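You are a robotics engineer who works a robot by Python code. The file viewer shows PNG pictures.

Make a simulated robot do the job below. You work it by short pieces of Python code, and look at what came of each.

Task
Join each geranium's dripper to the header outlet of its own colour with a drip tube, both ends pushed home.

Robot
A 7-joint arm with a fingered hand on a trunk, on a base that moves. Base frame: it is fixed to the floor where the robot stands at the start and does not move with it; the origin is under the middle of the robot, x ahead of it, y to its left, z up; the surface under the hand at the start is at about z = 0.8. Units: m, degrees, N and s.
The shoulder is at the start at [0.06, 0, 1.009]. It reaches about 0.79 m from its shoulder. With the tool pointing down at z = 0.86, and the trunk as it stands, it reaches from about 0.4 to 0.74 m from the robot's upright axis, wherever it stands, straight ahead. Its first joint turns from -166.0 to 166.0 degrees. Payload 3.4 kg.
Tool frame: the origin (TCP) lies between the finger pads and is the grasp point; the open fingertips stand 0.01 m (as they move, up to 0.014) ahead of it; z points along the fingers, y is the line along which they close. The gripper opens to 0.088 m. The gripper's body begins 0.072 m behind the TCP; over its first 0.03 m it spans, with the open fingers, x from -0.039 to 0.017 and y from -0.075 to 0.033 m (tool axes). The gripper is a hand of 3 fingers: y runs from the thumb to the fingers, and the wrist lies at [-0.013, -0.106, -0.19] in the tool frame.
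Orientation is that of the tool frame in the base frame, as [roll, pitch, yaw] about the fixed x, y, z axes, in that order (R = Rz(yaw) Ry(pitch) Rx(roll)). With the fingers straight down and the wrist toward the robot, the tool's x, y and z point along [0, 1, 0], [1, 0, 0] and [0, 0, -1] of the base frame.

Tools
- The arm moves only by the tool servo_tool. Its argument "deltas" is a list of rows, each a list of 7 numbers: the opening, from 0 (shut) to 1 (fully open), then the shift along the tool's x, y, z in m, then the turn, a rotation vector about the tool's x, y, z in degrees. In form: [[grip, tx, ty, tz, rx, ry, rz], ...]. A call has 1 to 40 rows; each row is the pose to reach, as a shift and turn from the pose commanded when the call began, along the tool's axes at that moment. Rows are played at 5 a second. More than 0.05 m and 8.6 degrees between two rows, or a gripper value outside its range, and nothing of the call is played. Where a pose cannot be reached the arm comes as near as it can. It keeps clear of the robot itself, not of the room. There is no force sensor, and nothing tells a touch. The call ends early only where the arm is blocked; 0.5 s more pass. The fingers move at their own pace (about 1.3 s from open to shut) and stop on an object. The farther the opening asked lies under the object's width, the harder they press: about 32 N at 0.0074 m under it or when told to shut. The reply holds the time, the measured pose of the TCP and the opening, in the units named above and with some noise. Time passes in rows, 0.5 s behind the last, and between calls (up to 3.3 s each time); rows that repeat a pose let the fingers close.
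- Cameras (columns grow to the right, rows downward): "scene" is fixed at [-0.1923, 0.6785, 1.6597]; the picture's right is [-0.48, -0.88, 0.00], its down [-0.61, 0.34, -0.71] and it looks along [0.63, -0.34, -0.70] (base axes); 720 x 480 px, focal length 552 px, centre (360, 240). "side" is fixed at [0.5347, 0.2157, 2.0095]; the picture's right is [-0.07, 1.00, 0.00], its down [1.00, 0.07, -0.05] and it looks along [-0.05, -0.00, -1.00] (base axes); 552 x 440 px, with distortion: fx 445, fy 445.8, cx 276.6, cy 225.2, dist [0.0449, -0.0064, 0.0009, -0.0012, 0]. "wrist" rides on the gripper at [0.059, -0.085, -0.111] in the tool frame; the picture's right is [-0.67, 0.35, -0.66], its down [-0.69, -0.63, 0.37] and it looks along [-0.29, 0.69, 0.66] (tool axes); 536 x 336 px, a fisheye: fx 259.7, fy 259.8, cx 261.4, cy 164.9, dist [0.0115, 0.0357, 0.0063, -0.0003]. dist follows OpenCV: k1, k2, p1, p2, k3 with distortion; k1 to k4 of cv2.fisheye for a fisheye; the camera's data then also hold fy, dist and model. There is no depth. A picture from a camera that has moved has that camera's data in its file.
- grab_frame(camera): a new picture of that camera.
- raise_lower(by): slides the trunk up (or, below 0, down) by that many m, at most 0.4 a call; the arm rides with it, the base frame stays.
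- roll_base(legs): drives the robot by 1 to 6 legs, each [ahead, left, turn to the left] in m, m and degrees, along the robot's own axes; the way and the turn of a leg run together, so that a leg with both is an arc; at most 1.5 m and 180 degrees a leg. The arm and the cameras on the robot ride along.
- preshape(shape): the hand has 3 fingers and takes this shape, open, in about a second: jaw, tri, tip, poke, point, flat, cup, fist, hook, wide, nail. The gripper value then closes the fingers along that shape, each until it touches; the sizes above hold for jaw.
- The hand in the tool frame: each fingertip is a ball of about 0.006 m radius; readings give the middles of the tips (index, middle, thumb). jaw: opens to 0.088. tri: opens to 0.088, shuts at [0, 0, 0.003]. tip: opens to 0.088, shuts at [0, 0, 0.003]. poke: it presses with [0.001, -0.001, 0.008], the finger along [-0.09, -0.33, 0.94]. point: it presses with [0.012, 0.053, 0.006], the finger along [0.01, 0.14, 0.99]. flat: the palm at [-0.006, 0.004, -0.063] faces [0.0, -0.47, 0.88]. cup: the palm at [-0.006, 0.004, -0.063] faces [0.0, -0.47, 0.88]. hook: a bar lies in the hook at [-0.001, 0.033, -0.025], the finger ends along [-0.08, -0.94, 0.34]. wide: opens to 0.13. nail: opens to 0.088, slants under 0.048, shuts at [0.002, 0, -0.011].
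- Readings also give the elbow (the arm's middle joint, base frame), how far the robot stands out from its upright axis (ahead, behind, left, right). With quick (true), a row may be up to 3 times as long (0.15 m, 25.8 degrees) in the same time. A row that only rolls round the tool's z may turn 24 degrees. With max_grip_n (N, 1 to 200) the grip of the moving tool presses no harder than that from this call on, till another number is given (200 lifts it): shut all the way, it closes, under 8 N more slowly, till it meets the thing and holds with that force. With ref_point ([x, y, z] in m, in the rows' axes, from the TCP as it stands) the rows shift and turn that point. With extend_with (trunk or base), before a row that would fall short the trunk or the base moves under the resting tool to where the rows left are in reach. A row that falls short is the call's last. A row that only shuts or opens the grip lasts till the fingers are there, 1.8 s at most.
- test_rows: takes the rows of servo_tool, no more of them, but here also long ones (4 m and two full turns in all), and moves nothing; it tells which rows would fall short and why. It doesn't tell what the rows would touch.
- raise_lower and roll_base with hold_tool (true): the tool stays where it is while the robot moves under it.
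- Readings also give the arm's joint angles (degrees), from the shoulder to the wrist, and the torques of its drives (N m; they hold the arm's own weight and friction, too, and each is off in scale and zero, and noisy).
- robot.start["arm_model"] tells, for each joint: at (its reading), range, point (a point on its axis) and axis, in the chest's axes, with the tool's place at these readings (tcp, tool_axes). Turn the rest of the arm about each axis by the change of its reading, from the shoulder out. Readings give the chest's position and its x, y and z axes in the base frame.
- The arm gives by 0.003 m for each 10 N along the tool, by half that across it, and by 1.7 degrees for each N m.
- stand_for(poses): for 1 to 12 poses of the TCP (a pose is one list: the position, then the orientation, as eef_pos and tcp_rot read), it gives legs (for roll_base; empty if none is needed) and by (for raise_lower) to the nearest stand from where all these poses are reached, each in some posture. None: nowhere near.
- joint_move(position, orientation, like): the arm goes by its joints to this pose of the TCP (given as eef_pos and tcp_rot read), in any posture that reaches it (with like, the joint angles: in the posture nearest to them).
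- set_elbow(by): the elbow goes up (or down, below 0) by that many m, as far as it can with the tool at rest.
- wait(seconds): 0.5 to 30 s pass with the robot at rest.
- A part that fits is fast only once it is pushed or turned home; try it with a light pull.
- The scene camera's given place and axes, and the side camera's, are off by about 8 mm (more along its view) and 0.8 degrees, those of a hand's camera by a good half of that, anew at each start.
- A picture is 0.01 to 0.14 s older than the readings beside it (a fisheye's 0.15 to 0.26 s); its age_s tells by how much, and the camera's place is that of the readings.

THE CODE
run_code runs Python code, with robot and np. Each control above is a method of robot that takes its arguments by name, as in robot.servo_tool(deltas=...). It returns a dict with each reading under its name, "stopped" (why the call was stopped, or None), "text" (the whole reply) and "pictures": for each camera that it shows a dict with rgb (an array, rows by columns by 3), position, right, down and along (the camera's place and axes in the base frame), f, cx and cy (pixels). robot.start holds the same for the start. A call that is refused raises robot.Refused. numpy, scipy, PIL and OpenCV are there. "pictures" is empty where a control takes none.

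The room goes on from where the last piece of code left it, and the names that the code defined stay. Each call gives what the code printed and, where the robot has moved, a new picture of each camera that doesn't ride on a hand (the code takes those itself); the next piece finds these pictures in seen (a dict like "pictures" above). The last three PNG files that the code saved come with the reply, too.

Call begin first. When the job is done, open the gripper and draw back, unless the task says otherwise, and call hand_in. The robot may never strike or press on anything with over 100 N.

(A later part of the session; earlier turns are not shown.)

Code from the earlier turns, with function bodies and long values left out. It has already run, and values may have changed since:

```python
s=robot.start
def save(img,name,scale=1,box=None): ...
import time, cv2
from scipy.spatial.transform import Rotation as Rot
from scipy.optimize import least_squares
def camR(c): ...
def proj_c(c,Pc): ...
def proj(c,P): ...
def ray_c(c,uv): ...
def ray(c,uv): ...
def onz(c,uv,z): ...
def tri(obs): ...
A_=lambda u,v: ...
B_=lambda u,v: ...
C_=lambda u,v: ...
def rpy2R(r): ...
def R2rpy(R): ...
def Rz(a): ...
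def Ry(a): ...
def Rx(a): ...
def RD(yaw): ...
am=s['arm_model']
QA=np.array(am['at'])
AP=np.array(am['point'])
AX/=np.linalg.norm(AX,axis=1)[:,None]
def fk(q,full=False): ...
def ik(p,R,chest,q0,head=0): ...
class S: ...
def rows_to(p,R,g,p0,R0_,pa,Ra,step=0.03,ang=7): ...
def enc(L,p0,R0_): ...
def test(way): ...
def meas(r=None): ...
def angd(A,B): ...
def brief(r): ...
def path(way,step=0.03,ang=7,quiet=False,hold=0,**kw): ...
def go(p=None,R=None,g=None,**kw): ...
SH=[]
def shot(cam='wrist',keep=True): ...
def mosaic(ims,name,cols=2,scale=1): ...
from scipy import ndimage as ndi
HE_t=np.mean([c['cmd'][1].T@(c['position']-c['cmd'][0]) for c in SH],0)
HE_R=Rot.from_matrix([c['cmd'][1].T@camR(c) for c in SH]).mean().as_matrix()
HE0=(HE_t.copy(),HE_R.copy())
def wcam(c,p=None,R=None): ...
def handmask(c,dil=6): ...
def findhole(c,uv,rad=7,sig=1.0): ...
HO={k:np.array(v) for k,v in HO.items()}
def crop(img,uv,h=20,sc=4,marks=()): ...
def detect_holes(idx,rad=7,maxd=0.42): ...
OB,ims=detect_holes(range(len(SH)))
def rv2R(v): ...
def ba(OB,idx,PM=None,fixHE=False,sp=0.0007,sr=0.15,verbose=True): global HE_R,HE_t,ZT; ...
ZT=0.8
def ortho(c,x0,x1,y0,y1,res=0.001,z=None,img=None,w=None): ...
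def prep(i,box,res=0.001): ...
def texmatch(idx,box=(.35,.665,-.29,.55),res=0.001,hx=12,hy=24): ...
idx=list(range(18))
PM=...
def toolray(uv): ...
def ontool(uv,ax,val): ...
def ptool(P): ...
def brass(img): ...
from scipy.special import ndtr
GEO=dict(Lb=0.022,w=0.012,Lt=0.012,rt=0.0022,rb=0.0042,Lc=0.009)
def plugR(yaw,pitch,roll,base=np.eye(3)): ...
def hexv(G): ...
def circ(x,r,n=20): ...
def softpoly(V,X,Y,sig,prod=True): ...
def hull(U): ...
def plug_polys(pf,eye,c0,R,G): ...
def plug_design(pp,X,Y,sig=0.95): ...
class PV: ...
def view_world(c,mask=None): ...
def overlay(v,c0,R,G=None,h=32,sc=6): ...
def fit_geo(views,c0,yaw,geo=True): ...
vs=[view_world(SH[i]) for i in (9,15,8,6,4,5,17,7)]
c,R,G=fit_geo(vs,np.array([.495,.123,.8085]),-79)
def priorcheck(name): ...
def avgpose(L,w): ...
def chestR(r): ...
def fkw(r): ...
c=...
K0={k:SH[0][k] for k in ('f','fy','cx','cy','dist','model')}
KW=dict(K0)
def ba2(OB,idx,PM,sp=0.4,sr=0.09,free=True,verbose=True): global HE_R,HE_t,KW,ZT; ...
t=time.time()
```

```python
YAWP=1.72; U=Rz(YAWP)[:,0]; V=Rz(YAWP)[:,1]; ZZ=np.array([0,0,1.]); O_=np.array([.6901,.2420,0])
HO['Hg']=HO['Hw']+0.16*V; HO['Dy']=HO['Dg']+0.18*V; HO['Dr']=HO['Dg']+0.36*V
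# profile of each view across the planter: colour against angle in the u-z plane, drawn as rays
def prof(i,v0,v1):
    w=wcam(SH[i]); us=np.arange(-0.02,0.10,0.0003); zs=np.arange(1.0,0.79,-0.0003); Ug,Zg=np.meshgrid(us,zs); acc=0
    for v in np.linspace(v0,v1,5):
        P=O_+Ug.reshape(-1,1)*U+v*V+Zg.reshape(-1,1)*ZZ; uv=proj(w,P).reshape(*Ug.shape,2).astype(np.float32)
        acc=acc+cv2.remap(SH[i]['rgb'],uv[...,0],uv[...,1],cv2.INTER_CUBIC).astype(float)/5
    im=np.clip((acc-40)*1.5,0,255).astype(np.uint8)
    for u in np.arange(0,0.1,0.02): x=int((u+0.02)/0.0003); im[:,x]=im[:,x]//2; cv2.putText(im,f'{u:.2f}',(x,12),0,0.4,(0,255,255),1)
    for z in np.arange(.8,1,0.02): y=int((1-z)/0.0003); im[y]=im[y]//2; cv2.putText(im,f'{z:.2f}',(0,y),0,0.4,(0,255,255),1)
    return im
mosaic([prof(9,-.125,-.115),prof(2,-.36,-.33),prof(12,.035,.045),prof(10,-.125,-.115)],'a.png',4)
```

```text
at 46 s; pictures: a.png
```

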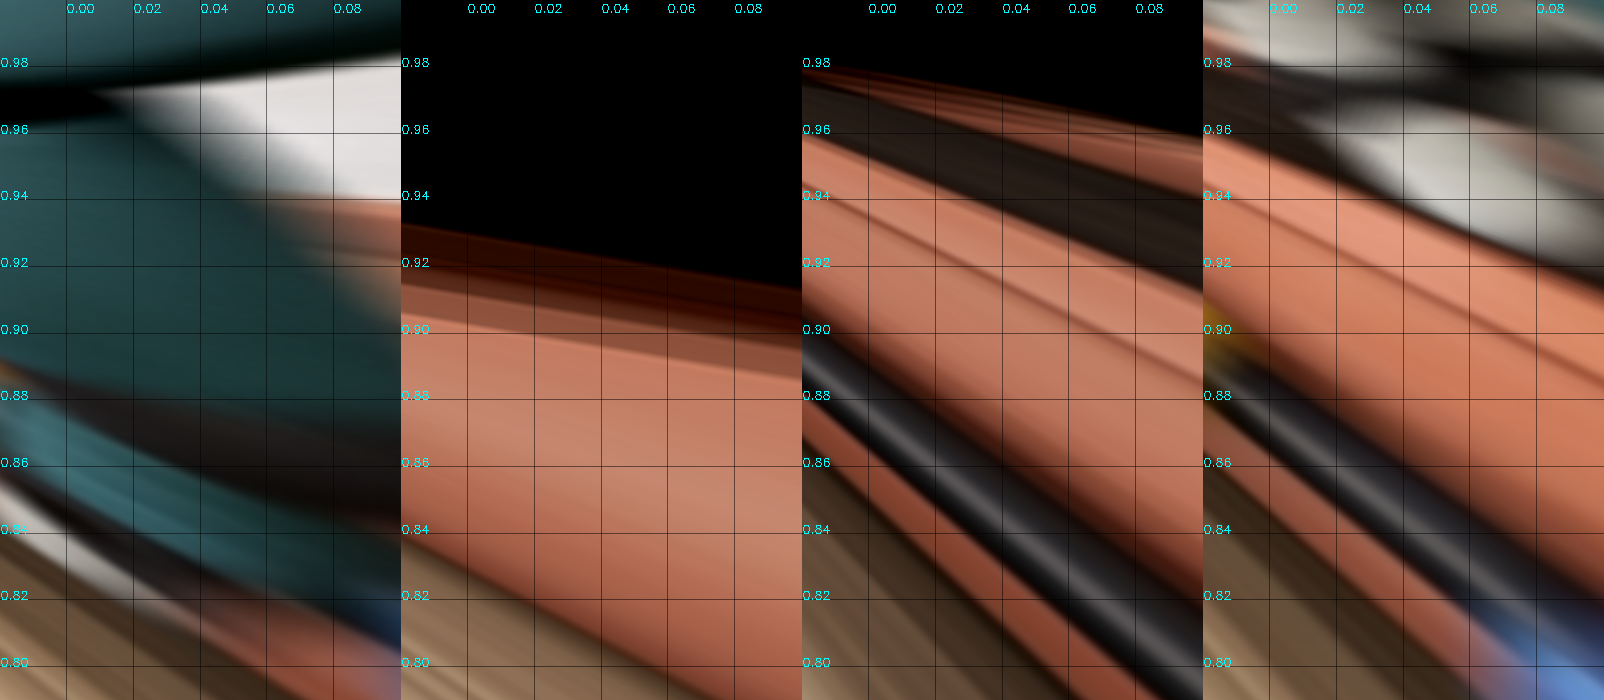

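```python
def resync(r):
    S.last=r; S.p,S.R=avgpose([fkw(r),meas(r)],[3,1])
def shot(cam='wrist',keep=True,n=1):
    c=dict(robot.grab_frame(camera=cam)['pictures'][cam])
    if n>1: c['rgb']=np.round(np.mean([c['rgb']]+[robot.grab_frame(camera=cam)['pictures'][cam]['rgb'] for _ in range(n-1)],0)).astype(np.uint8)
    r=S.last; c.update(cam=cam,cmd0=(S.p.copy(),S.R.copy()),meas=meas(),q=r['joint angles'],base=r['robot x, y, heading'],fk=fkw(r),tips=np.array(r['fingertips']),width=r['width'],open=int(r['width']>0.02))
    if cam=='wrist':
        Rr=camR(c)@HE0[1].T; c['rep']=(c['position']-Rr@HE0[0],Rr); c['cmd']=avgpose([c['fk'],c['cmd0'],c['meas'],c['rep']],[4,0.7,1,1.5]); c.update(KW)
        if keep: SH.append(c)
    return c
def drive(legs,**kw):
    r=robot.roll_base(legs=legs,**kw); S.last=r
    if r['stopped']: print('!!',r['text'])
    r=robot.wait(seconds=0.5); resync(r); print('base',r['robot x, y, heading'],'chest',r['chest position'],np.round(R2rpy(chestR(r)),2),'tcp',S.p,np.round(R2rpy(S.R),2),'fk-meas',np.round((fkw(r)[0]-meas(r)[0])*1e3,1)); return r
r=drive([[0.09,0,1.7]]); print(r['text'])
def holecheck(c,maxd=0.35,rad=8):
    w=wcam(c); hm=handmask(c,3); out=[]
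    for k,P in HO.items():
        uv=proj(w,P); d=P-w['position']
        if not(6<uv[0]<530 and 6<uv[1]<330) or hm[int(uv[1]),int(uv[0])] or np.linalg.norm(d)>maxd or d[0]/np.linalg.norm(d)<0.3: continue
        h=findhole(c,uv,rad)
        if h is None: continue
        r_=ray(w,h); X=w['position']+r_*((P-w['position'])@U)/(r_@U)
        print('  ',k,'px',np.round(h-uv,2),'seen minus model (v,z) mm',np.round([(X-P)@V*1e3,(X-P)[2]*1e3],2),'dist',round(np.linalg.norm(d),3)); out.append((k,h))
    return out
go([.60,-.03,.92],RD(20),hold=2); c=shot(); holecheck(c)
go([.62,.10,.88],RD(90),hold=2); c2=shot(); holecheck(c2)
mosaic([c['rgb'],c2['rgb']],'a.png',2,1.4)
```

```text
base [0.0899, 0.0015, 1.7] chest [0.0898, 0.0017, 1.0086] [-0.02 -0.02  1.7 ] tcp [ 0.5752 -0.135   0.9516] [-179.96   -0.02   91.76] fk-meas [ 0.7 -0.6 -0.2]
t: 47.8
eef_pos: [0.5747, -0.1345, 0.9518]
tcp_rot: [180.0, 0.0, 91.8]
width: 0.0114
shape: jaw
fingertips: [[0.0049, 0.0126, 0.0038], [-0.009, 0.0116, 0.003], [-0.0001, -0.0133, 0.0029]]
joint angles: [-17.1, 10.6, -48.0, 111.8, 45.4, 35.3, -60.1]
joint torques: [0.16, -5.81, -0.61, -5.5, 0.25, -0.19, -0.04]
elbow: [0.224, 0.0022, 1.261]
trunk travel left (down, up): [-0.482, 0.108]
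robot x, y, heading: [0.0899, 0.0015, 1.7]
stands out: [0.526, 0.25, 0.243, 0.243]
chest position: [0.0898, 0.0017, 1.0086]
chest axes: [[0.9996, 0.0296, 0.0003], [-0.0296, 0.9996, -0.0003], [-0.0004, 0.0003, 1.0]]
t 49.4 p [ 0.5978 -0.0304  0.9208] rpy [-180.0, 0.0, 110.1] err mm [-2.2 -0.4  0.8] ang 0.1 w 0.0114 q [-19, 14, -37, 112, 54, 35, -73] ch [0.0898, 0.0018, 1.0086] stop None
   Hb px [0.32 0.38] seen minus model (v,z) mm [-0.57  0.1 ] dist 0.278
   Hy px [0.33 0.33] seen minus model (v,z) mm [-0.68  0.17] dist 0.31
   Db px [0.73 0.14] seen minus model (v,z) mm [-0.54  0.51] dist 0.26
t 51.9 p [0.619  0.1009 0.8774] rpy [-179.7, -0.1, 180.0] err mm [-1.   0.9 -2.6] ang 0.32 w 0.0114 q [-11, 42, -20, 78, 53, 74, -114] ch [0.0901, 0.0019, 1.0082] stop None
   Hb px [-0.64 -0.16] seen minus model (v,z) mm [ 0.14 -0.7 ] dist 0.202
at 52 s; pictures: scene, side, a.png
```

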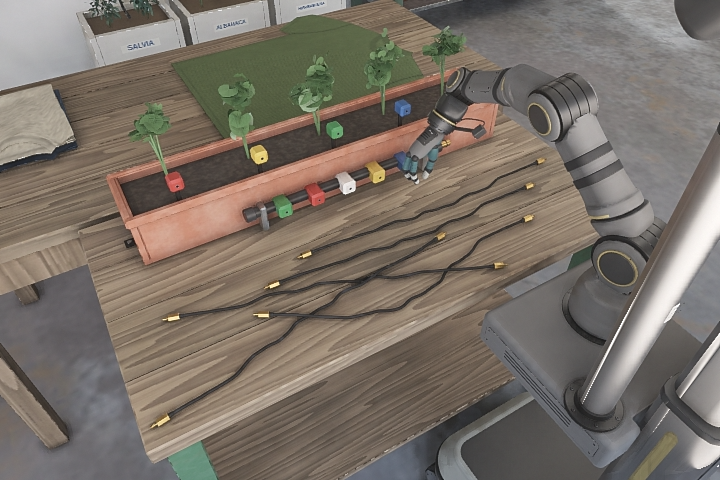

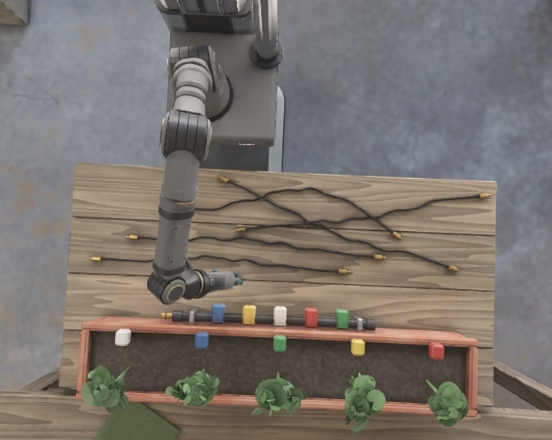

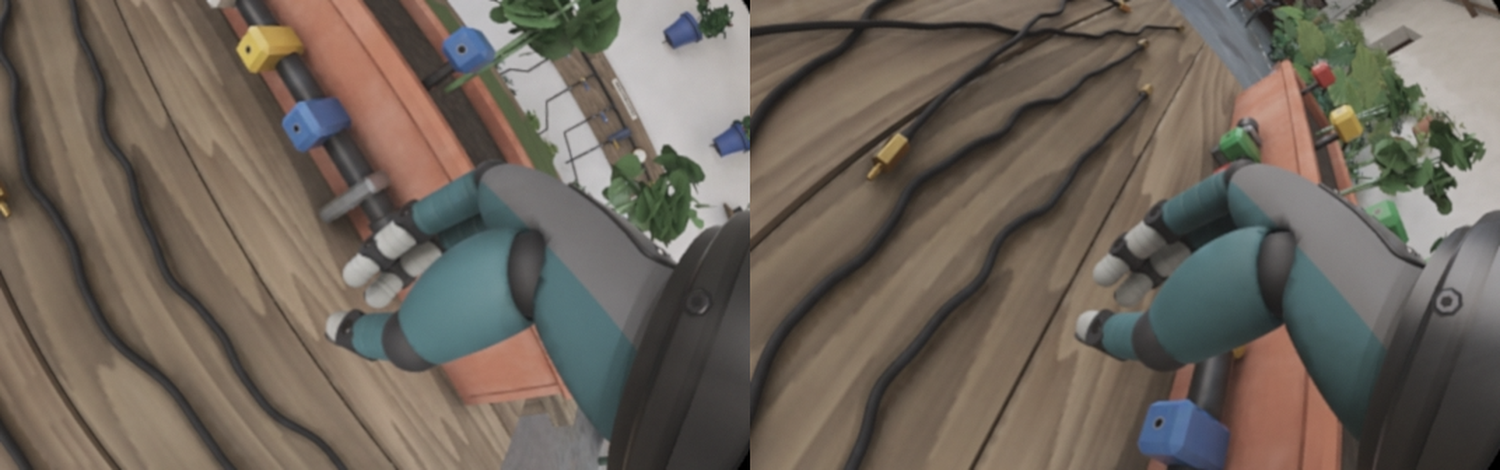

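```python
def est(c=None):
    c=c or shot(keep=False); return c['cmd']
def find_brass(c,P,rad=25):
    w=wcam(c); uv=proj(w,np.array(P)); m=(brass(cv2.GaussianBlur(c['rgb'],(0,0),0.8))>0.16)&(c['rgb'][...,1].astype(int)-c['rgb'][...,2]>0.45*(c['rgb'][...,0].astype(int)-c['rgb'][...,2]))&~handmask(c,0)
    lab,n=ndi.label(m); best=None
    for k in range(1,n+1):
        yy,xx=np.nonzero(lab==k)
        if len(xx)<25: continue
        d=np.hypot(xx.mean()-uv[0],yy.mean()-uv[1])
        if d<rad*3 and (best is None or d<best[0]): best=(d,xx,yy)
    _,xx,yy=best; d=ray(w,np.c_[xx,yy]); Q=w['position']+d*((ZT+0.0056-w['position'][2])/d[:,2])[:,None]
    return Q.mean(0)
def fit_table(cs,P,yaw,roll=0,zsd=0.5,show=True,multi=True):
    P=np.array([P[0],P[1],ZT+GEO['w']/2]); c0=find_brass(cs[0],P)-0.002*Rz(yaw)[:,0]; vs=[view_world(c,handmask(c,0)) for c in cs]; best=None
    for dy in ((-12,0,12) if multi else (0,)):
        x=np.array([0,0,0,dy,0,roll],float)
        un=lambda x:(c0+x[:3]*1e-3,plugR(yaw+x[3],x[4],x[5]))
        for it in range(3):
            for v in vs: v.setup(*un(x),GEO,5 if it==0 else 3)
            r=least_squares(lambda x:np.concatenate([v.res(*un(x),GEO) for v in vs]+[[x[2]/zsd*3,x[4]/1.0,(x[5]-roll)/10]]),x,max_nfev=12); x=r.x
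        sc_=r.cost/len(r.fun)
        if best is None or sc_<best[0]: best=(sc_,x)
    x=best[1]; c,R=un(x); print('plug',c,'yaw',round(yaw+x[3],1),'pitch',round(x[4],1),'roll',round(x[5],1),'cost',round(best[0],4))
    return c,yaw+x[3],R,[overlay(v,c,R) for v in vs]
A1=np.array([.595,-.26,.8065])
path([([.58,0,.93],RD(45)),([.595,-.24,.90],RD(0),0.6)]); 
go([.595,-.27,.86],RD(0),hold=2); ca=shot(n=2)
go([.595,-.275,.835],RD(0),hold=2); cb=shot(n=2)
pc,py,pR,ims=fit_table([ca,cb],A1,-90)
for c in (ca,cb): fit_table([c],pc,py,multi=False)
mosaic(ims,'a.png',2); mosaic([ca['rgb'],cb['rgb']],'b.png',2,1.4); print(S.last['fingertips'])
```

```text
t 55.5 p [ 0.5943 -0.2403  0.8996] rpy [-179.8, 0.1, 90.0] err mm [-0.7 -0.3 -0.4] ang 0.22 w 0.054 q [5, 33, -43, 96, 67, 46, -80] ch [0.0895, 0.0018, 1.0094] stop None
t 56.6 p [ 0.5967 -0.269   0.8595] rpy [-179.9, 0.2, 89.9] err mm [ 1.7  1.  -0.5] ang 0.25 w 0.054 q [13, 40, -38, 92, 73, 46, -87] ch [0.0896, 0.0017, 1.0094] stop None
t 57.4 p [ 0.5942 -0.2751  0.8346] rpy [-179.9, 0.2, 89.9] err mm [-0.8 -0.1 -0.4] ang 0.25 w 0.054 q [15, 43, -36, 92, 77, 44, -91] ch [0.0895, 0.0017, 1.0094] stop None
Traceback (most recent call last):
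  File "code21", line 30, in <module>
    pc,py,pR,ims=fit_table([ca,cb],A1,-90)
                 ~~~~~~~~~^^^^^^^^^^^^^^^^
  File "code21", line 15, in fit_table
    P=np.array([P[0],P[1],ZT+GEO['w']/2]); c0=find_brass(cs[0],P)-0.002*Rz(yaw)[:,0]; vs=[view_world(c,handmask(c,0)) for c in cs]; best=None
                                              ~~~~~~~~~~^^^^^^^^^
  File "code21", line 12, in find_brass
    _,xx,yy=best; d=ray(w,np.c_[xx,yy]); Q=w['position']+d*((ZT+0.0056-w['position'][2])/d[:,2])[:,None]
    ^^^^^^^
TypeError: cannot unpack non-iterable NoneType object
at 57 s; pictures: scene, side
```

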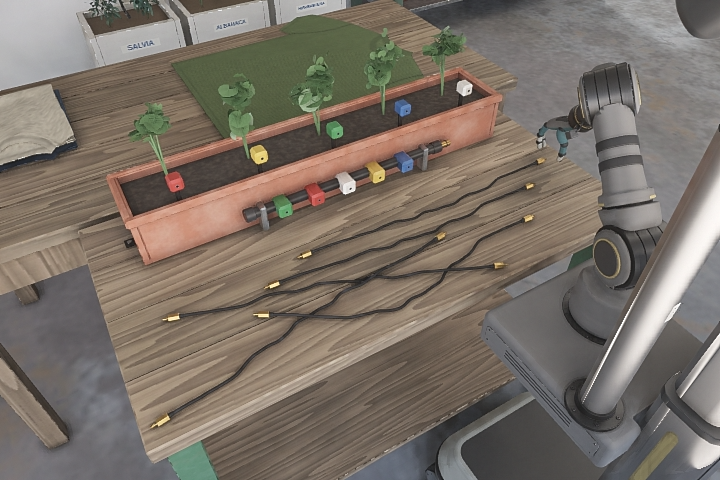

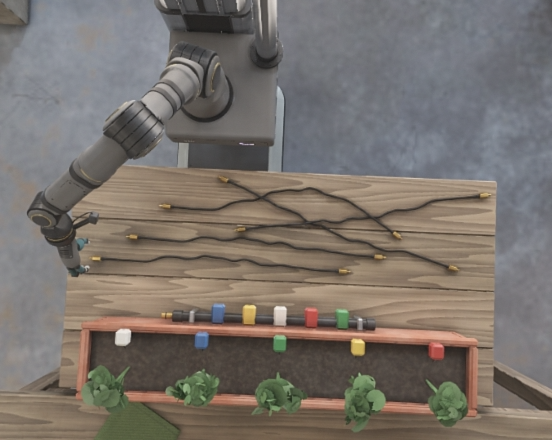

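```python
mosaic([ca['rgb'],cb['rgb']],'b.png',2,1.4); print(S.last['fingertips'],proj(wcam(ca),A1),proj(wcam(cb),A1))
for c in (ca,cb):
    u,v=proj(wcam(c),A1).astype(int); print(c['rgb'][v,u-12:u+12:3].tolist())
```

```text
[[0.0051, 0.0322, 0.0044], [-0.0086, 0.0325, 0.0028], [0.0007, -0.0323, 0.0029]] [197.3338 223.4823] [209.9117 209.1685]
[[103, 93, 80], [93, 82, 72], [81, 71, 62], [82, 68, 52], [150, 126, 85], [194, 166, 106], [194, 164, 102], [200, 170, 108]]
[[99, 89, 78], [90, 80, 70], [74, 67, 58], [66, 58, 49], [96, 80, 54], [186, 162, 110], [202, 176, 114], [201, 174, 112]]
at 57 s; pictures: b.png
```

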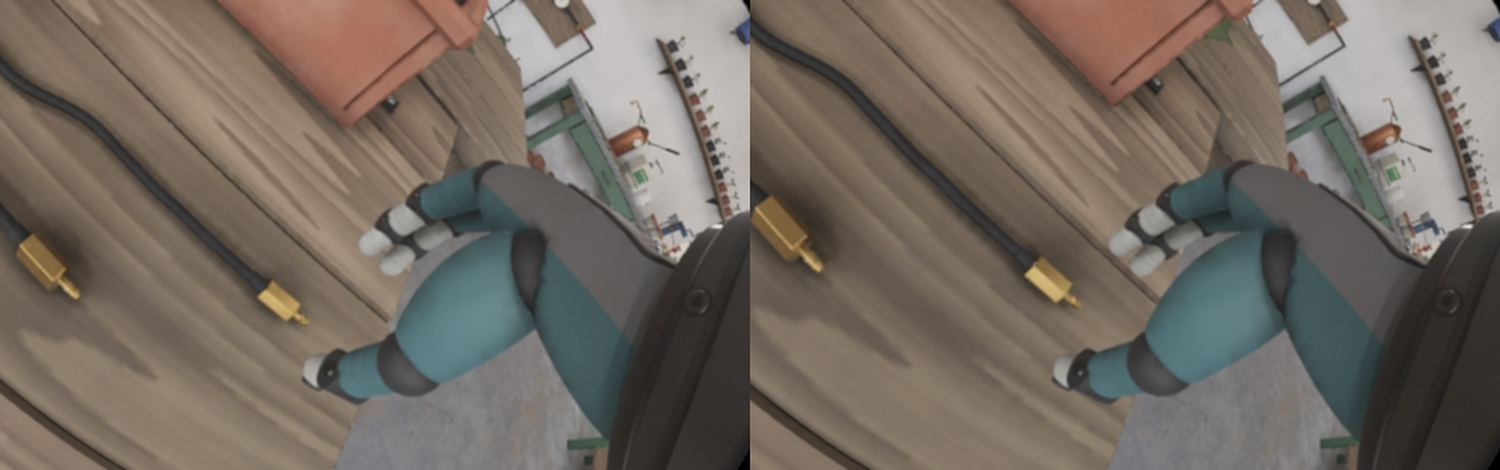

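```python
def handmask(c,dil=6):
    m=np.zeros(c['rgb'].shape[:2],np.uint8); t=c.get('tips')
    if t is None: t=np.array([[.005,.05,.003],[-.009,.05,.003],[0,-.05,.001]]) if c.get('open') else np.array([[.005,.0126,.0038],[-.009,.0116,.003],[0,-.0133,.003]])
    tp=ptool(t)
    cv2.fillPoly(m,[np.round([tp[0]+[-6,-10],(300,130),(340,112),(400,122),(480,178),(536,145),(536,336),(425,336),(385,245),(300,282),tp[2]+[8,20],tp[2]+[-8,10],tp[2]+[0,-13],(280,224),(290,205),tp[1]+[4,8],tp[0]]).astype(np.int32)],1)
    for k,r in zip(range(3),(10,10,13)): cv2.circle(m,tuple(np.round(tp[k]).astype(int).tolist()),r,1,-1)
    return ndi.binary_dilation(m,iterations=dil) if dil else m>0
t=time.time(); pc,py,pR,ims=fit_table([ca,cb],A1,-90)
for c in (ca,cb): fit_table([c],pc,py,multi=False)
print(time.time()-t); mosaic(ims,'a.png',2)
```

```text
plug [ 0.6014 -0.2569  0.8067] yaw -87.4 pitch 0.7 roll -7.6 cost 0.0357
plug [ 0.6016 -0.2565  0.8065] yaw -87.7 pitch 1.4 roll 4.6 cost 0.0302
plug [ 0.6018 -0.2572  0.8065] yaw -87.8 pitch 0.4 roll -4.7 cost 0.0322
6.909533739089966
at 57 s; pictures: a.png
```

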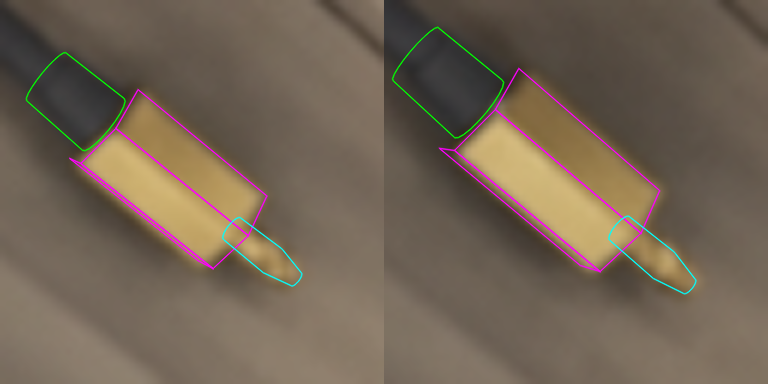

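```python
def estnc(c=None):
    c=c or shot(keep=False); return avgpose([c['fk'],c['meas'],c['rep']],[4,1,1.5])
def jac(r):
    q=np.array(r['joint angles']); Rc=chestR(r); R=np.eye(3); t=np.zeros(3); ax=[];pt=[]
    for i in range(7):
        pt.append(R@AP[i]+t); ax.append(R@AX[i]); Ri=rv2R(AX[i]*np.radians(q[i]-QA[i])); t=t+R@(AP[i]-Ri@AP[i]); R=R@Ri
    p=R@np.array(am['tcp'])+t
    return np.array([Rc@np.cross(a,p-o) for a,o in zip(ax,pt)])   # 7x3
def torq(n=3):
    T=[]
    for _ in range(n): r=robot.wait(seconds=0.5); T.append(r['joint torques'])
    S.last=r; return np.mean(T,0)
TSD=np.array([.35,.35,.25,.25,.06,.06,.05])
def force(T,T0):
    J=jac(S.last); return -np.linalg.lstsq(J/TSD[:,None],(T-T0)/TSD,rcond=None)[0]  # force of the room on the hand
Rg=RD(py+90); pg=pc+0.0035*Rg[:,0]+0.0004*Rg[:,1]
go([pg[0],pg[1],.825],Rg,0.38,hold=3); T0=torq()
for z in (.816,.814,.813,.812,.811,.810):
    go([pg[0],pg[1],z],Rg,hold=1,quiet=True); T=torq(); p,R=estnc(); F=force(T,T0)
    print(z,np.round((p-S.p)*1e3,1),'F',np.round(F,1),np.round(T-T0,2),S.last['fingertips'])
    if F[2]>4: break
c=shot(n=2); save(c['rgb'],'a.png',4,(150,130,350,300))
```

```text
t 58.7 p [ 0.5993 -0.2523  0.8229] rpy [-179.8, 0.2, 92.4] err mm [-2.3  1.1 -2.1] ang 0.35 w 0.0345 q [13, 43, -36, 94, 79, 44, -94] ch [0.0896, 0.0017, 1.009] stop None
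0.816 [-0.6 -0.1  0. ] F [ 0.2 -0.1 -0.3] [ 0.03 -0.11 -0.06  0.09  0.01  0.02  0.01] [[0.0043, 0.0221, 0.0033], [-0.0087, 0.0231, 0.003], [0.0007, -0.0233, 0.0021]]
0.814 [-1.  -0.1 -0.1] F [ 0.1  0.  -0. ] [ 0.15 -0.05  0.05  0.   -0.01  0.    0.  ] [[0.0043, 0.0221, 0.0033], [-0.0087, 0.0231, 0.003], [0.0007, -0.0233, 0.0021]]
0.813 [-0.   0.1 -0.4] F [ 0.1  0.  -0.1] [ 0.08 -0.16  0.03  0.08 -0.01 -0.01  0.  ] [[0.0043, 0.0221, 0.0033], [-0.0087, 0.0231, 0.003], [0.0007, -0.0233, 0.0021]]
0.812 [-0.1  0.1 -0.4] F [ 0.1 -0.  -0.2] [ 0.04 -0.19 -0.01  0.06  0.    0.    0.01] [[0.0043, 0.0221, 0.0033], [-0.0087, 0.0231, 0.003], [0.0007, -0.0233, 0.0021]]
0.811 [-0.5 -0.   0.2] F [ 0.1 -0.1 -0. ] [ 0.1  -0.1   0.08  0.14  0.    0.01  0.  ] [[0.0043, 0.0221, 0.0033], [-0.0087, 0.0231, 0.003], [0.0007, -0.0233, 0.0021]]
0.81 [-0.2  0.2  0.3] F [0.1 0.1 0.7] [ 0.08  0.28  0.06  0.33 -0.06 -0.04 -0.  ] [[0.0043, 0.0221, 0.0033], [-0.0087, 0.0231, 0.003], [0.0007, -0.0233, 0.0021]]
at 72 s; pictures: scene, side, a.png
```

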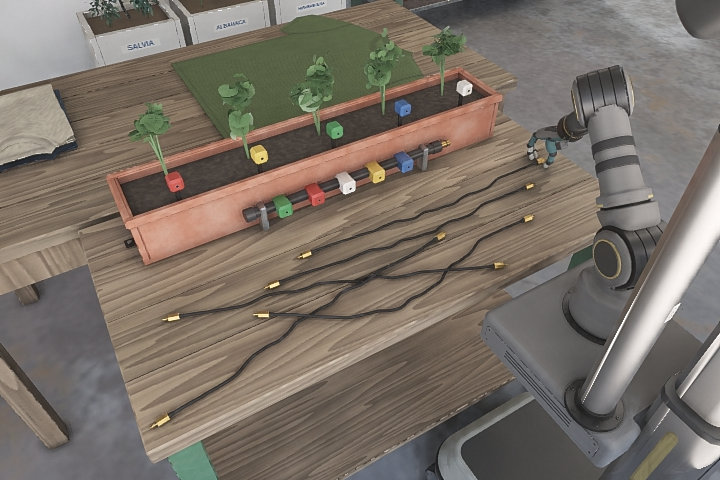

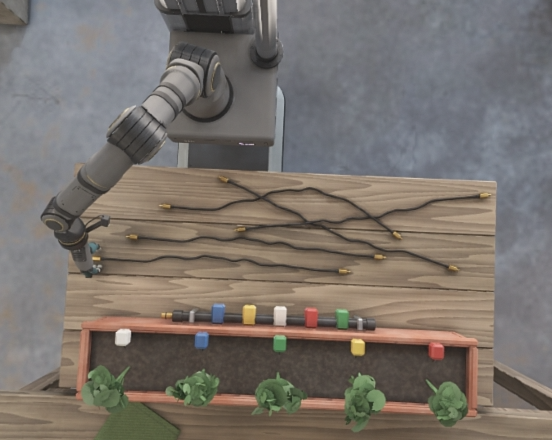

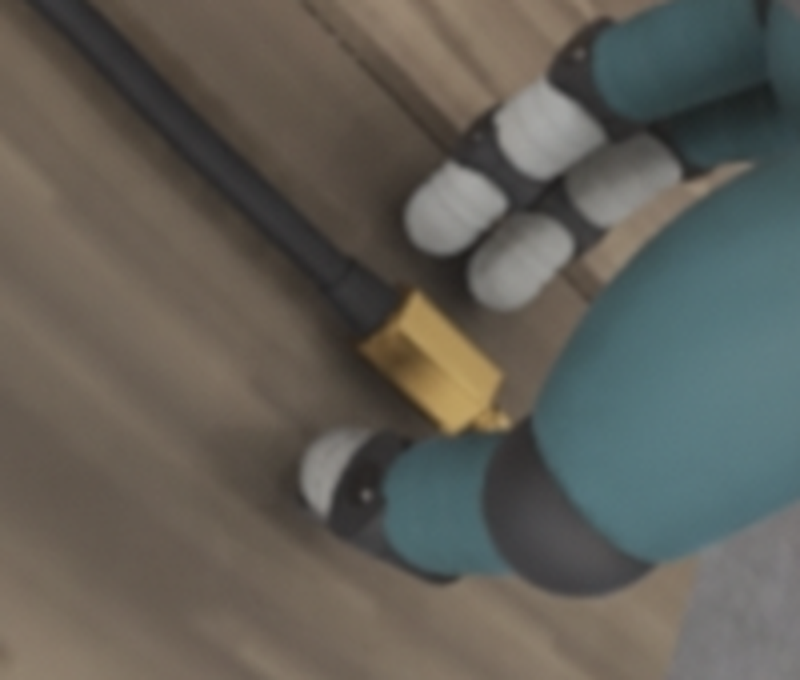

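```python
def view_tool(c,mask=None): return PV(c['rgb'],ptool,HE_t,mask)
def fingermask(c):
    m=np.zeros(c['rgb'].shape[:2],np.uint8); tp=ptool(c['tips']); f=cv2.GaussianBlur(c['rgb'],(0,0),0.7).astype(float)
    teal=(f[...,2]>f[...,0]+12)&(f[...,1]>f[...,0]+12)
    cv2.fillPoly(m,[np.round([tp[2]+[-9,-7],tp[2]+[-1,-13],tp[2]+[14,-14],tp[2]+[19,-11],tp[2]+[36,-11],(300,200),(340,200),(340,290),tp[2]+[10,25],tp[2]+[-11,8]]).astype(np.int32)],1)
    return ndi.binary_dilation((m>0)|teal,iterations=1)
def fit_hand(c,x0,sgn,show=True,ysd=0.3,rolls=None,verbose=True):
    # x0: [x,y,z mm, yaw,pitch,roll]; sgn +1: tip to tool +x
    v=view_tool(c,fingermask(c)); base=np.eye(3) if sgn>0 else Rz(180); best=None; t=c['tips']*1e3
    un=lambda x:(x[:3]*1e-3,plugR(x[3],x[4],x[5],base))
    for roll in (rolls or [x0[5]]):
        x=np.array(x0,float); x[5]=roll
        for it in range(3):
            v.setup(*un(x),GEO,3 if it==0 else 2)
            r=least_squares(lambda x:np.r_[v.res(*un(x),GEO),(x[1]-x0[1])/ysd*3,(x[3]-x0[3])/1.0*3,(x[4]-x0[4])/10,(x[5]-roll)/20],x,max_nfev=15); x=r.x
        sc_=r.cost/len(r.fun)
        if verbose: print('  fit',np.round(x,1),round(sc_,4))
        if best is None or sc_<best[0]: best=(sc_,x)
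    x=best[1]; cc,R=un(x); return x,cc,R,overlay(v,cc,R,None,36,8)
print('before'); x,cc,Rp,im0=fit_hand(c,[-3.5,0,3.5,0,0,0],-1,ysd=3)
go([pg[0],pg[1],.8105],Rg,quiet=True)
r=go(g=0.0,max_grip_n=15,hold=4); print(r['fingertips'],r['width']); print('F',force(torq(),T0))
c1=shot(n=3); t=c1['tips']*1e3
ym=((t[0,1]*9+t[1,1]*5)/14+t[2,1])/2; yw=np.degrees(np.arctan2(t[0,1]-t[1,1],t[0,0]-t[1,0])); print(ym,yw)
x,cc,Rp,im1=fit_hand(c1,[-3.5,ym,3.5,yw,0,0],-1,rolls=[-20,0,20])
mosaic([im0,im1,crop(c1['rgb'],ptool(cc+Rp[:,0]*.004)[0],36,8)],'a.png',3)
```

```text
before
  fit [-3.3  0.4  2.8 -0.1 -5.1  0.1] 0.0712
t 75.0 p [ 0.6008 -0.2525  0.8109] rpy [-179.8, 0.2, 92.4] err mm [-0.8  0.9  0.4] ang 0.35 w 0.0047 q [14, 45, -34, 94, 81, 43, -96] ch [0.0894, 0.0019, 1.009] stop None
[[0.0049, 0.0074, 0.0055], [-0.0086, 0.0076, 0.0038], [0.0007, -0.013, 0.0036]] 0.0047
F [0.8864 0.834  3.5951]
-2.675 -2.7079174858661954
  fit [-3.8 -2.7  3.6 -2.6 -2.5  4.3] 0.0353
  fit [-3.8 -2.7  3.5 -2.6 -2.5  4.8] 0.0347
  fit [-3.8 -2.7  3.2 -2.6 -2.  14. ] 0.0356
at 77 s; pictures: scene, side, a.png
```

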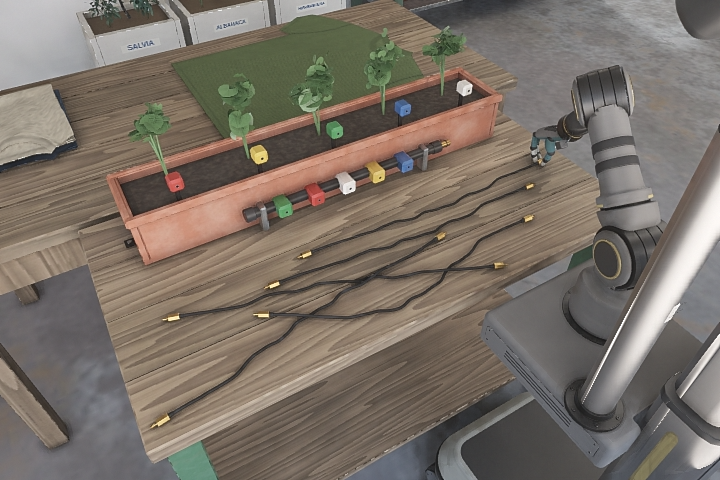

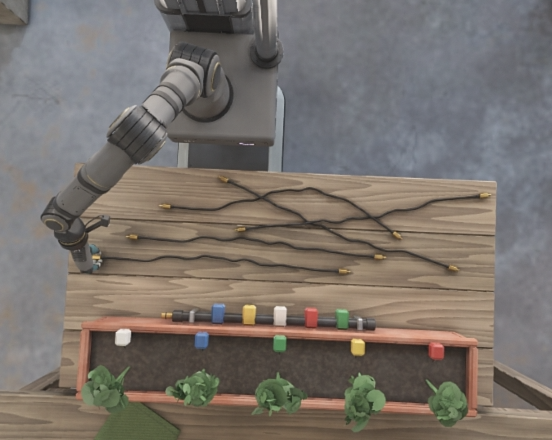

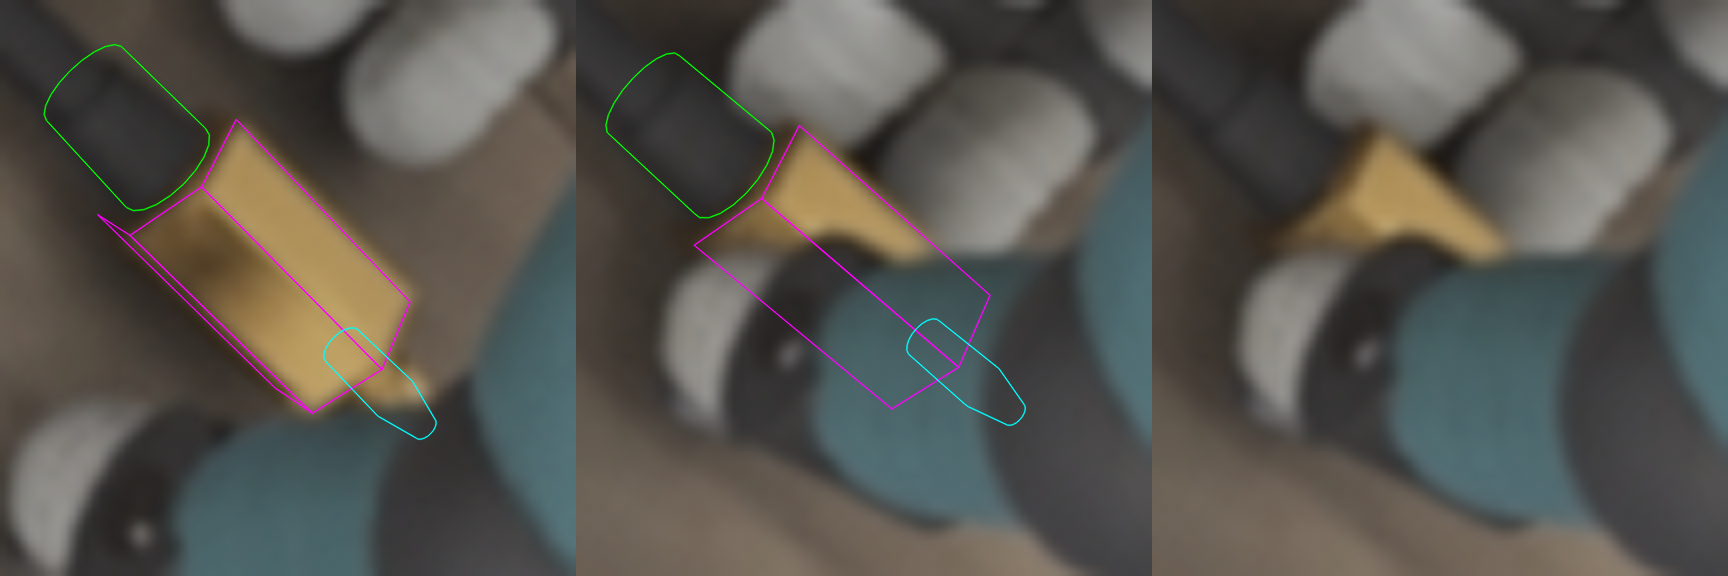

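```python
def tipline(c):
    t=c['tips']*1e3; yw=np.degrees(np.arctan2(t[0,1]-t[1,1],t[0,0]-t[1,0])); yf=t[1,1]+(t[0,1]-t[1,1])*(t[2,0]-t[1,0])/(t[0,0]-t[1,0])
    return (yf+t[2,1])/2,yw,yf-t[2,1]
print(c1['tips'])
ims=[im1]
for z in (.818,.845):
    go([pg[0],pg[1],z],Rg,step=0.005,hold=2); c=shot(n=3); ym,yw,gap=tipline(c); print(c['tips'].tolist(),ym,yw,gap)
    x,cc,Rp,im=fit_hand(c,[-3.8,ym,3.5,yw,0,0],-1,rolls=[-20,0,20]); ims.append(im)
ims.append(crop(c['rgb'],ptool(cc+Rp[:,0]*.004)[0],36,8))
mosaic(ims,'a.png',2); save(c['rgb'],'b.png',2)
c_=shot('scene',n=3); c2_=shot('side',n=3)
mosaic([crop(c_['rgb'],proj(c_,S.p),30,10),crop(c2_['rgb'],proj(c2_,S.p),30,10)],'c.png',2)
```

```text
[[ 0.0049  0.0074  0.0055]
 [-0.0099  0.0081  0.0024]
 [ 0.0007 -0.013   0.0036]]
t 77.4 p [ 0.6004 -0.2518  0.8176] rpy [-179.8, 0.1, 92.5] err mm [-1.2  1.6 -0.4] ang 0.25 w 0.0067 q [13, 44, -35, 94, 79, 43, -95] ch [0.0895, 0.0017, 1.009] stop None
[[0.005, 0.003, 0.0025], [-0.0091, 0.005, 0.0012], [0.0009, -0.0072, 0.0011]] -1.8092198581560286 -8.073204875825196 10.781560283687943
  fit [ -3.4  -1.8   6.9  -8.1   8.5 -38.3] 0.0238
  fit [-3.9 -1.8  4.5 -8.  13.  15.8] 0.0551
  fit [-3.4 -1.8  7.  -8.1  8.3 21.4] 0.0258
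t 79.3 p [ 0.6016 -0.2517  0.8454] rpy [-179.8, 0.1, 92.5] err mm [-0.   1.7  0.4] ang 0.25 w 0.0 q [12, 41, -37, 94, 75, 45, -91] ch [0.0896, 0.0017, 1.009] stop None
[[0.0052, -0.0012, 0.0024], [-0.0076, 0.0022, 0.0042], [-0.0023, 0.0005, 0.0008]] 0.6460937500000001 -14.8756820016388 0.29218750000000027
  fit [ -2.3   0.7  -1.2 -14.8  16.  -16.4] 0.0384
  fit [ -0.2   0.6  -2.2 -14.8  35.8  -1.7] 0.0447
  fit [ -2.3   0.7  -1.2 -14.8  16.   43.2] 0.0397
at 79 s; pictures: scene, side, a.png, b.png, c.png
```

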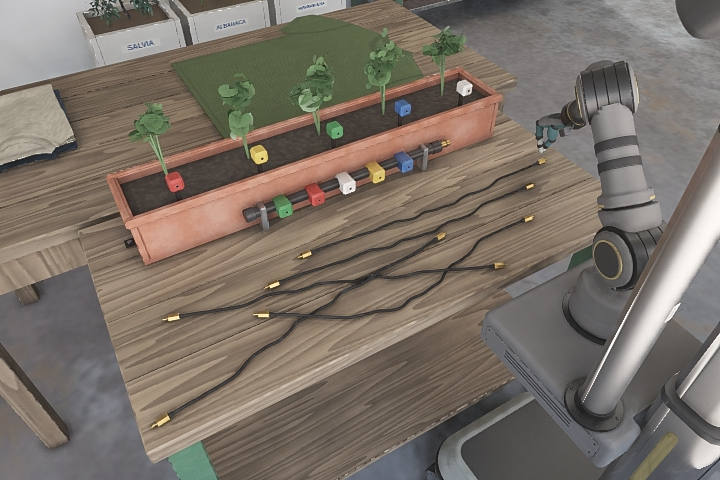

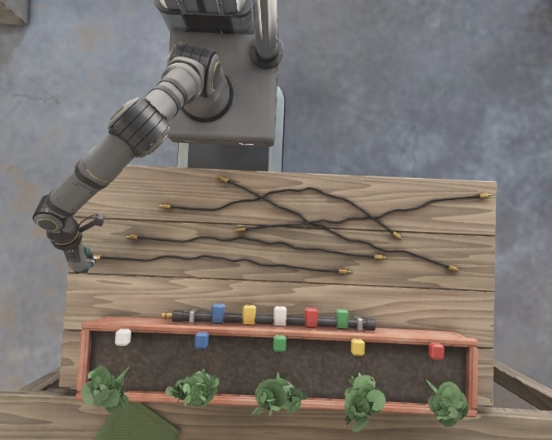

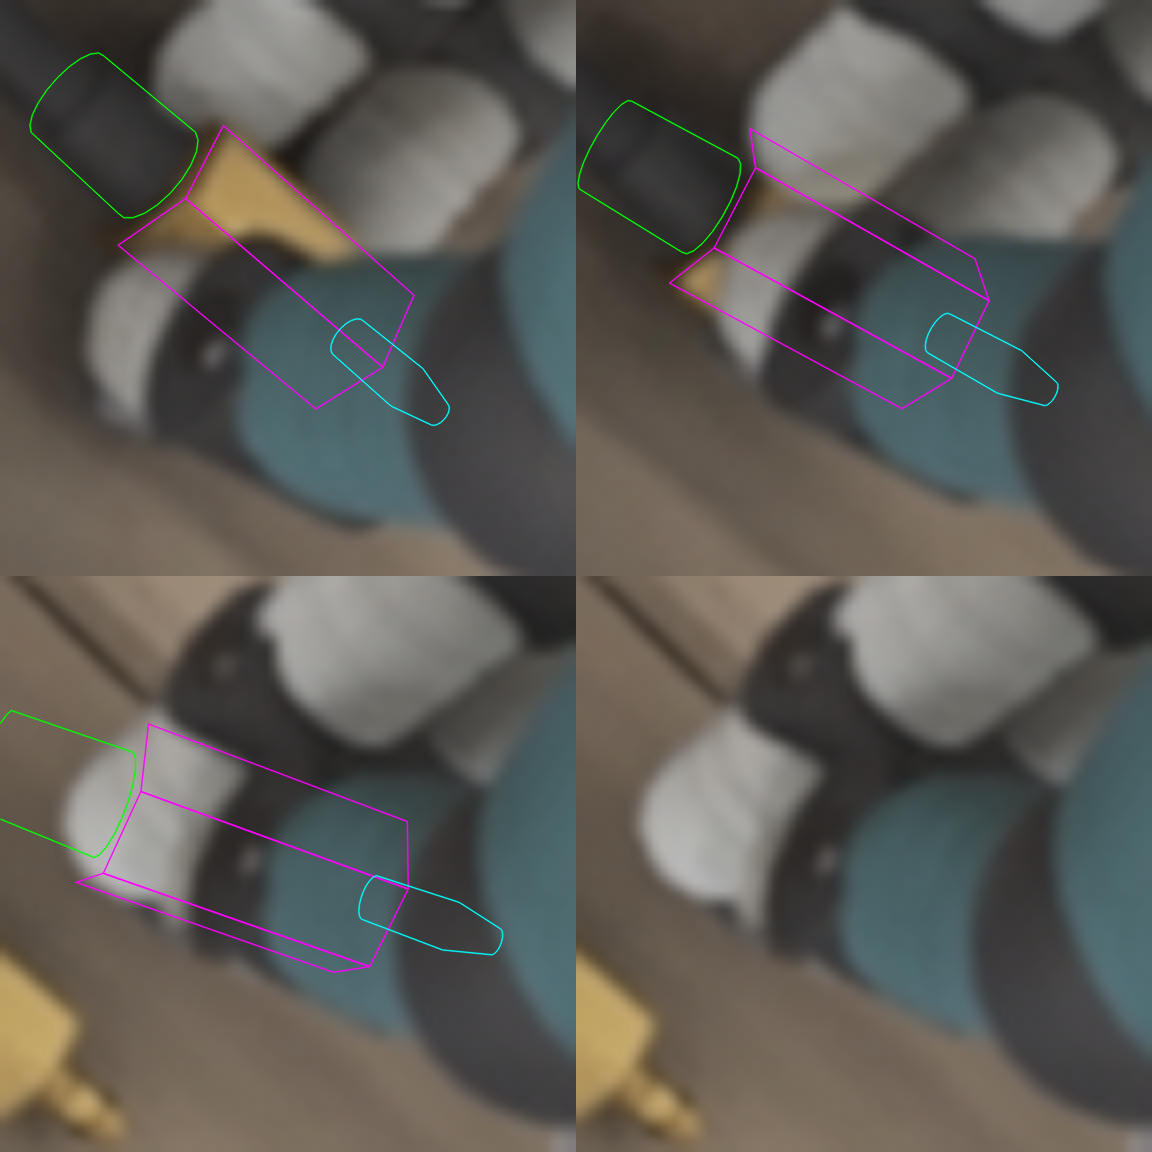

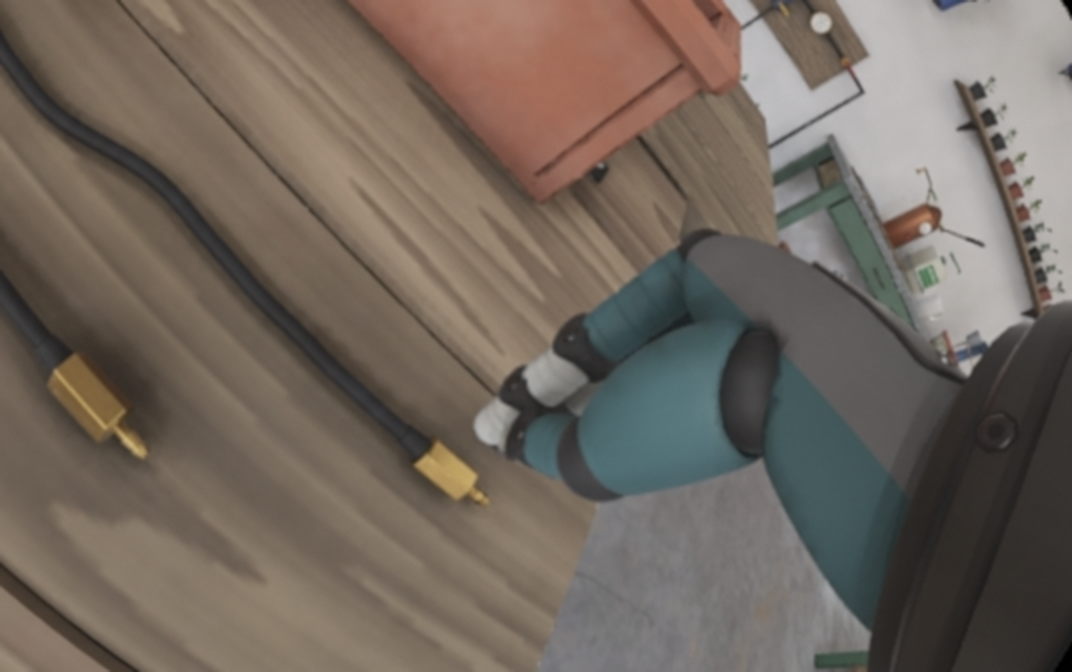

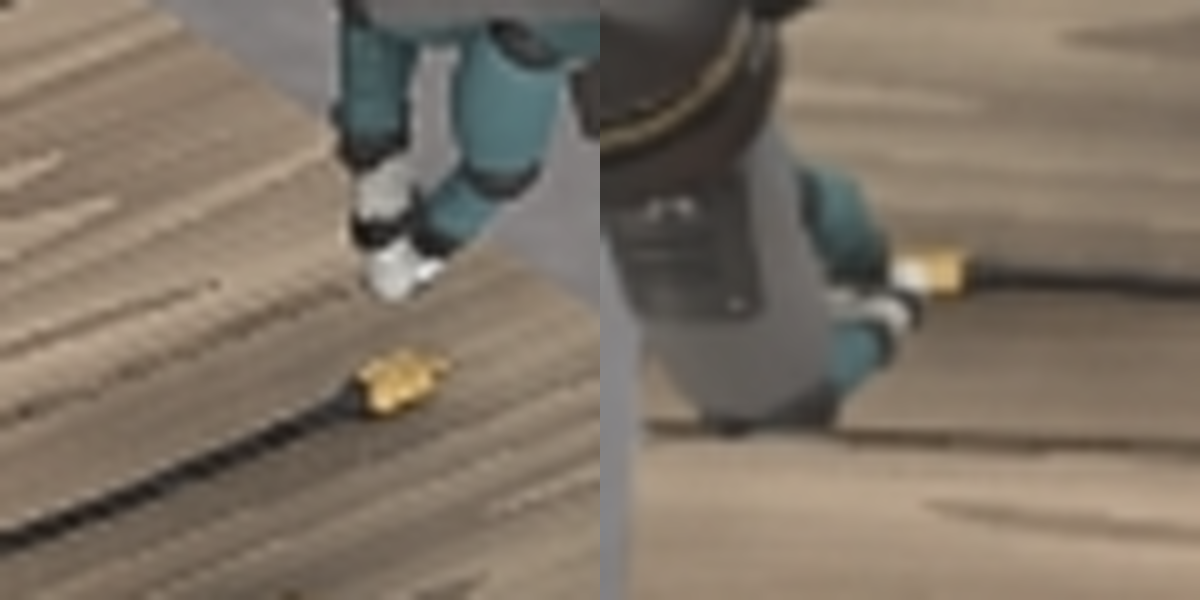

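```python
go([pg[0],pg[1],.87],Rg,1.0)
ims=[]
def shape(n):
    r=robot.preshape(shape=n); S.last=r; S.g=1.0; return r
for sh in ('nail','tip','tri'):
    r=shape(sh); print(sh,r['fingertips'],r['width'])
    for g in (0.5,0.25,0.12):
        r=go(g=g,hold=3,quiet=True); c=shot(keep=False,n=2); print('  ',g,r['width'],r['fingertips'])
        ims.append(crop(c['rgb'],(275,205),70,3.5,[(m,(255,0,0)) for m in ptool(r['fingertips'])]))
mosaic(ims,'a.png',3)
```

```text
t 80.1 p [ 0.6006 -0.2532  0.8702] rpy [-179.8, 0.1, 92.5] err mm [-1.   0.2  0.2] ang 0.25 w 0.0812 q [11, 38, -38, 93, 71, 46, -87] ch [0.0896, 0.0017, 1.009] stop None
nail [[0.0014, 0.0492, 0.002], [-0.0079, -0.0033, -0.0373], [-0.0002, -0.0505, 0.0013]] 0.0823
   0.5 0.0442 [[-0.0004, 0.028, -0.0099], [-0.0083, -0.0035, -0.0381], [0.0003, -0.0291, -0.011]]
   0.25 0.0217 [[0.002, 0.0175, -0.0102], [-0.0086, -0.0027, -0.0397], [0.0009, -0.0183, -0.0113]]
   0.12 0.0119 [[0.0015, 0.0108, -0.0106], [-0.0086, -0.0027, -0.0397], [0.002, -0.0119, -0.0122]]
tip [[-0.0009, 0.0482, 0.0019], [-0.0076, -0.0033, -0.0394], [0.0012, -0.0476, 0.0019]] 0.0764
   0.5 0.0431 [[0.0001, 0.0283, 0.0029], [-0.0076, -0.0033, -0.0394], [0.0001, -0.0285, 0.0031]]
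   0.25 0.0205 [[-0.0004, 0.0172, 0.0034], [-0.0065, -0.0031, -0.0398], [-0.0002, -0.0182, 0.0028]]
   0.12 0.0105 [[0.0007, 0.0108, 0.0021], [-0.0065, -0.0031, -0.0398], [-0.0001, -0.0119, 0.0029]]
tri [[0.0058, 0.048, 0.0029], [-0.0084, 0.0461, 0.0035], [-0.0005, -0.0482, 0.002]] 0.0808
   0.5 0.0432 [[0.0069, 0.0282, 0.0034], [-0.0082, 0.0283, 0.0024], [0.0006, -0.0286, 0.0021]]
   0.25 0.0228 [[0.0067, 0.0171, 0.0026], [-0.0077, 0.0173, 0.0029], [0.0002, -0.0174, 0.0023]]
   0.12 0.0098 [[0.0063, 0.0107, 0.0026], [-0.0073, 0.0088, 0.0036], [0.0012, -0.0091, 0.0016]]
at 99 s; pictures: scene, side, a.png
```

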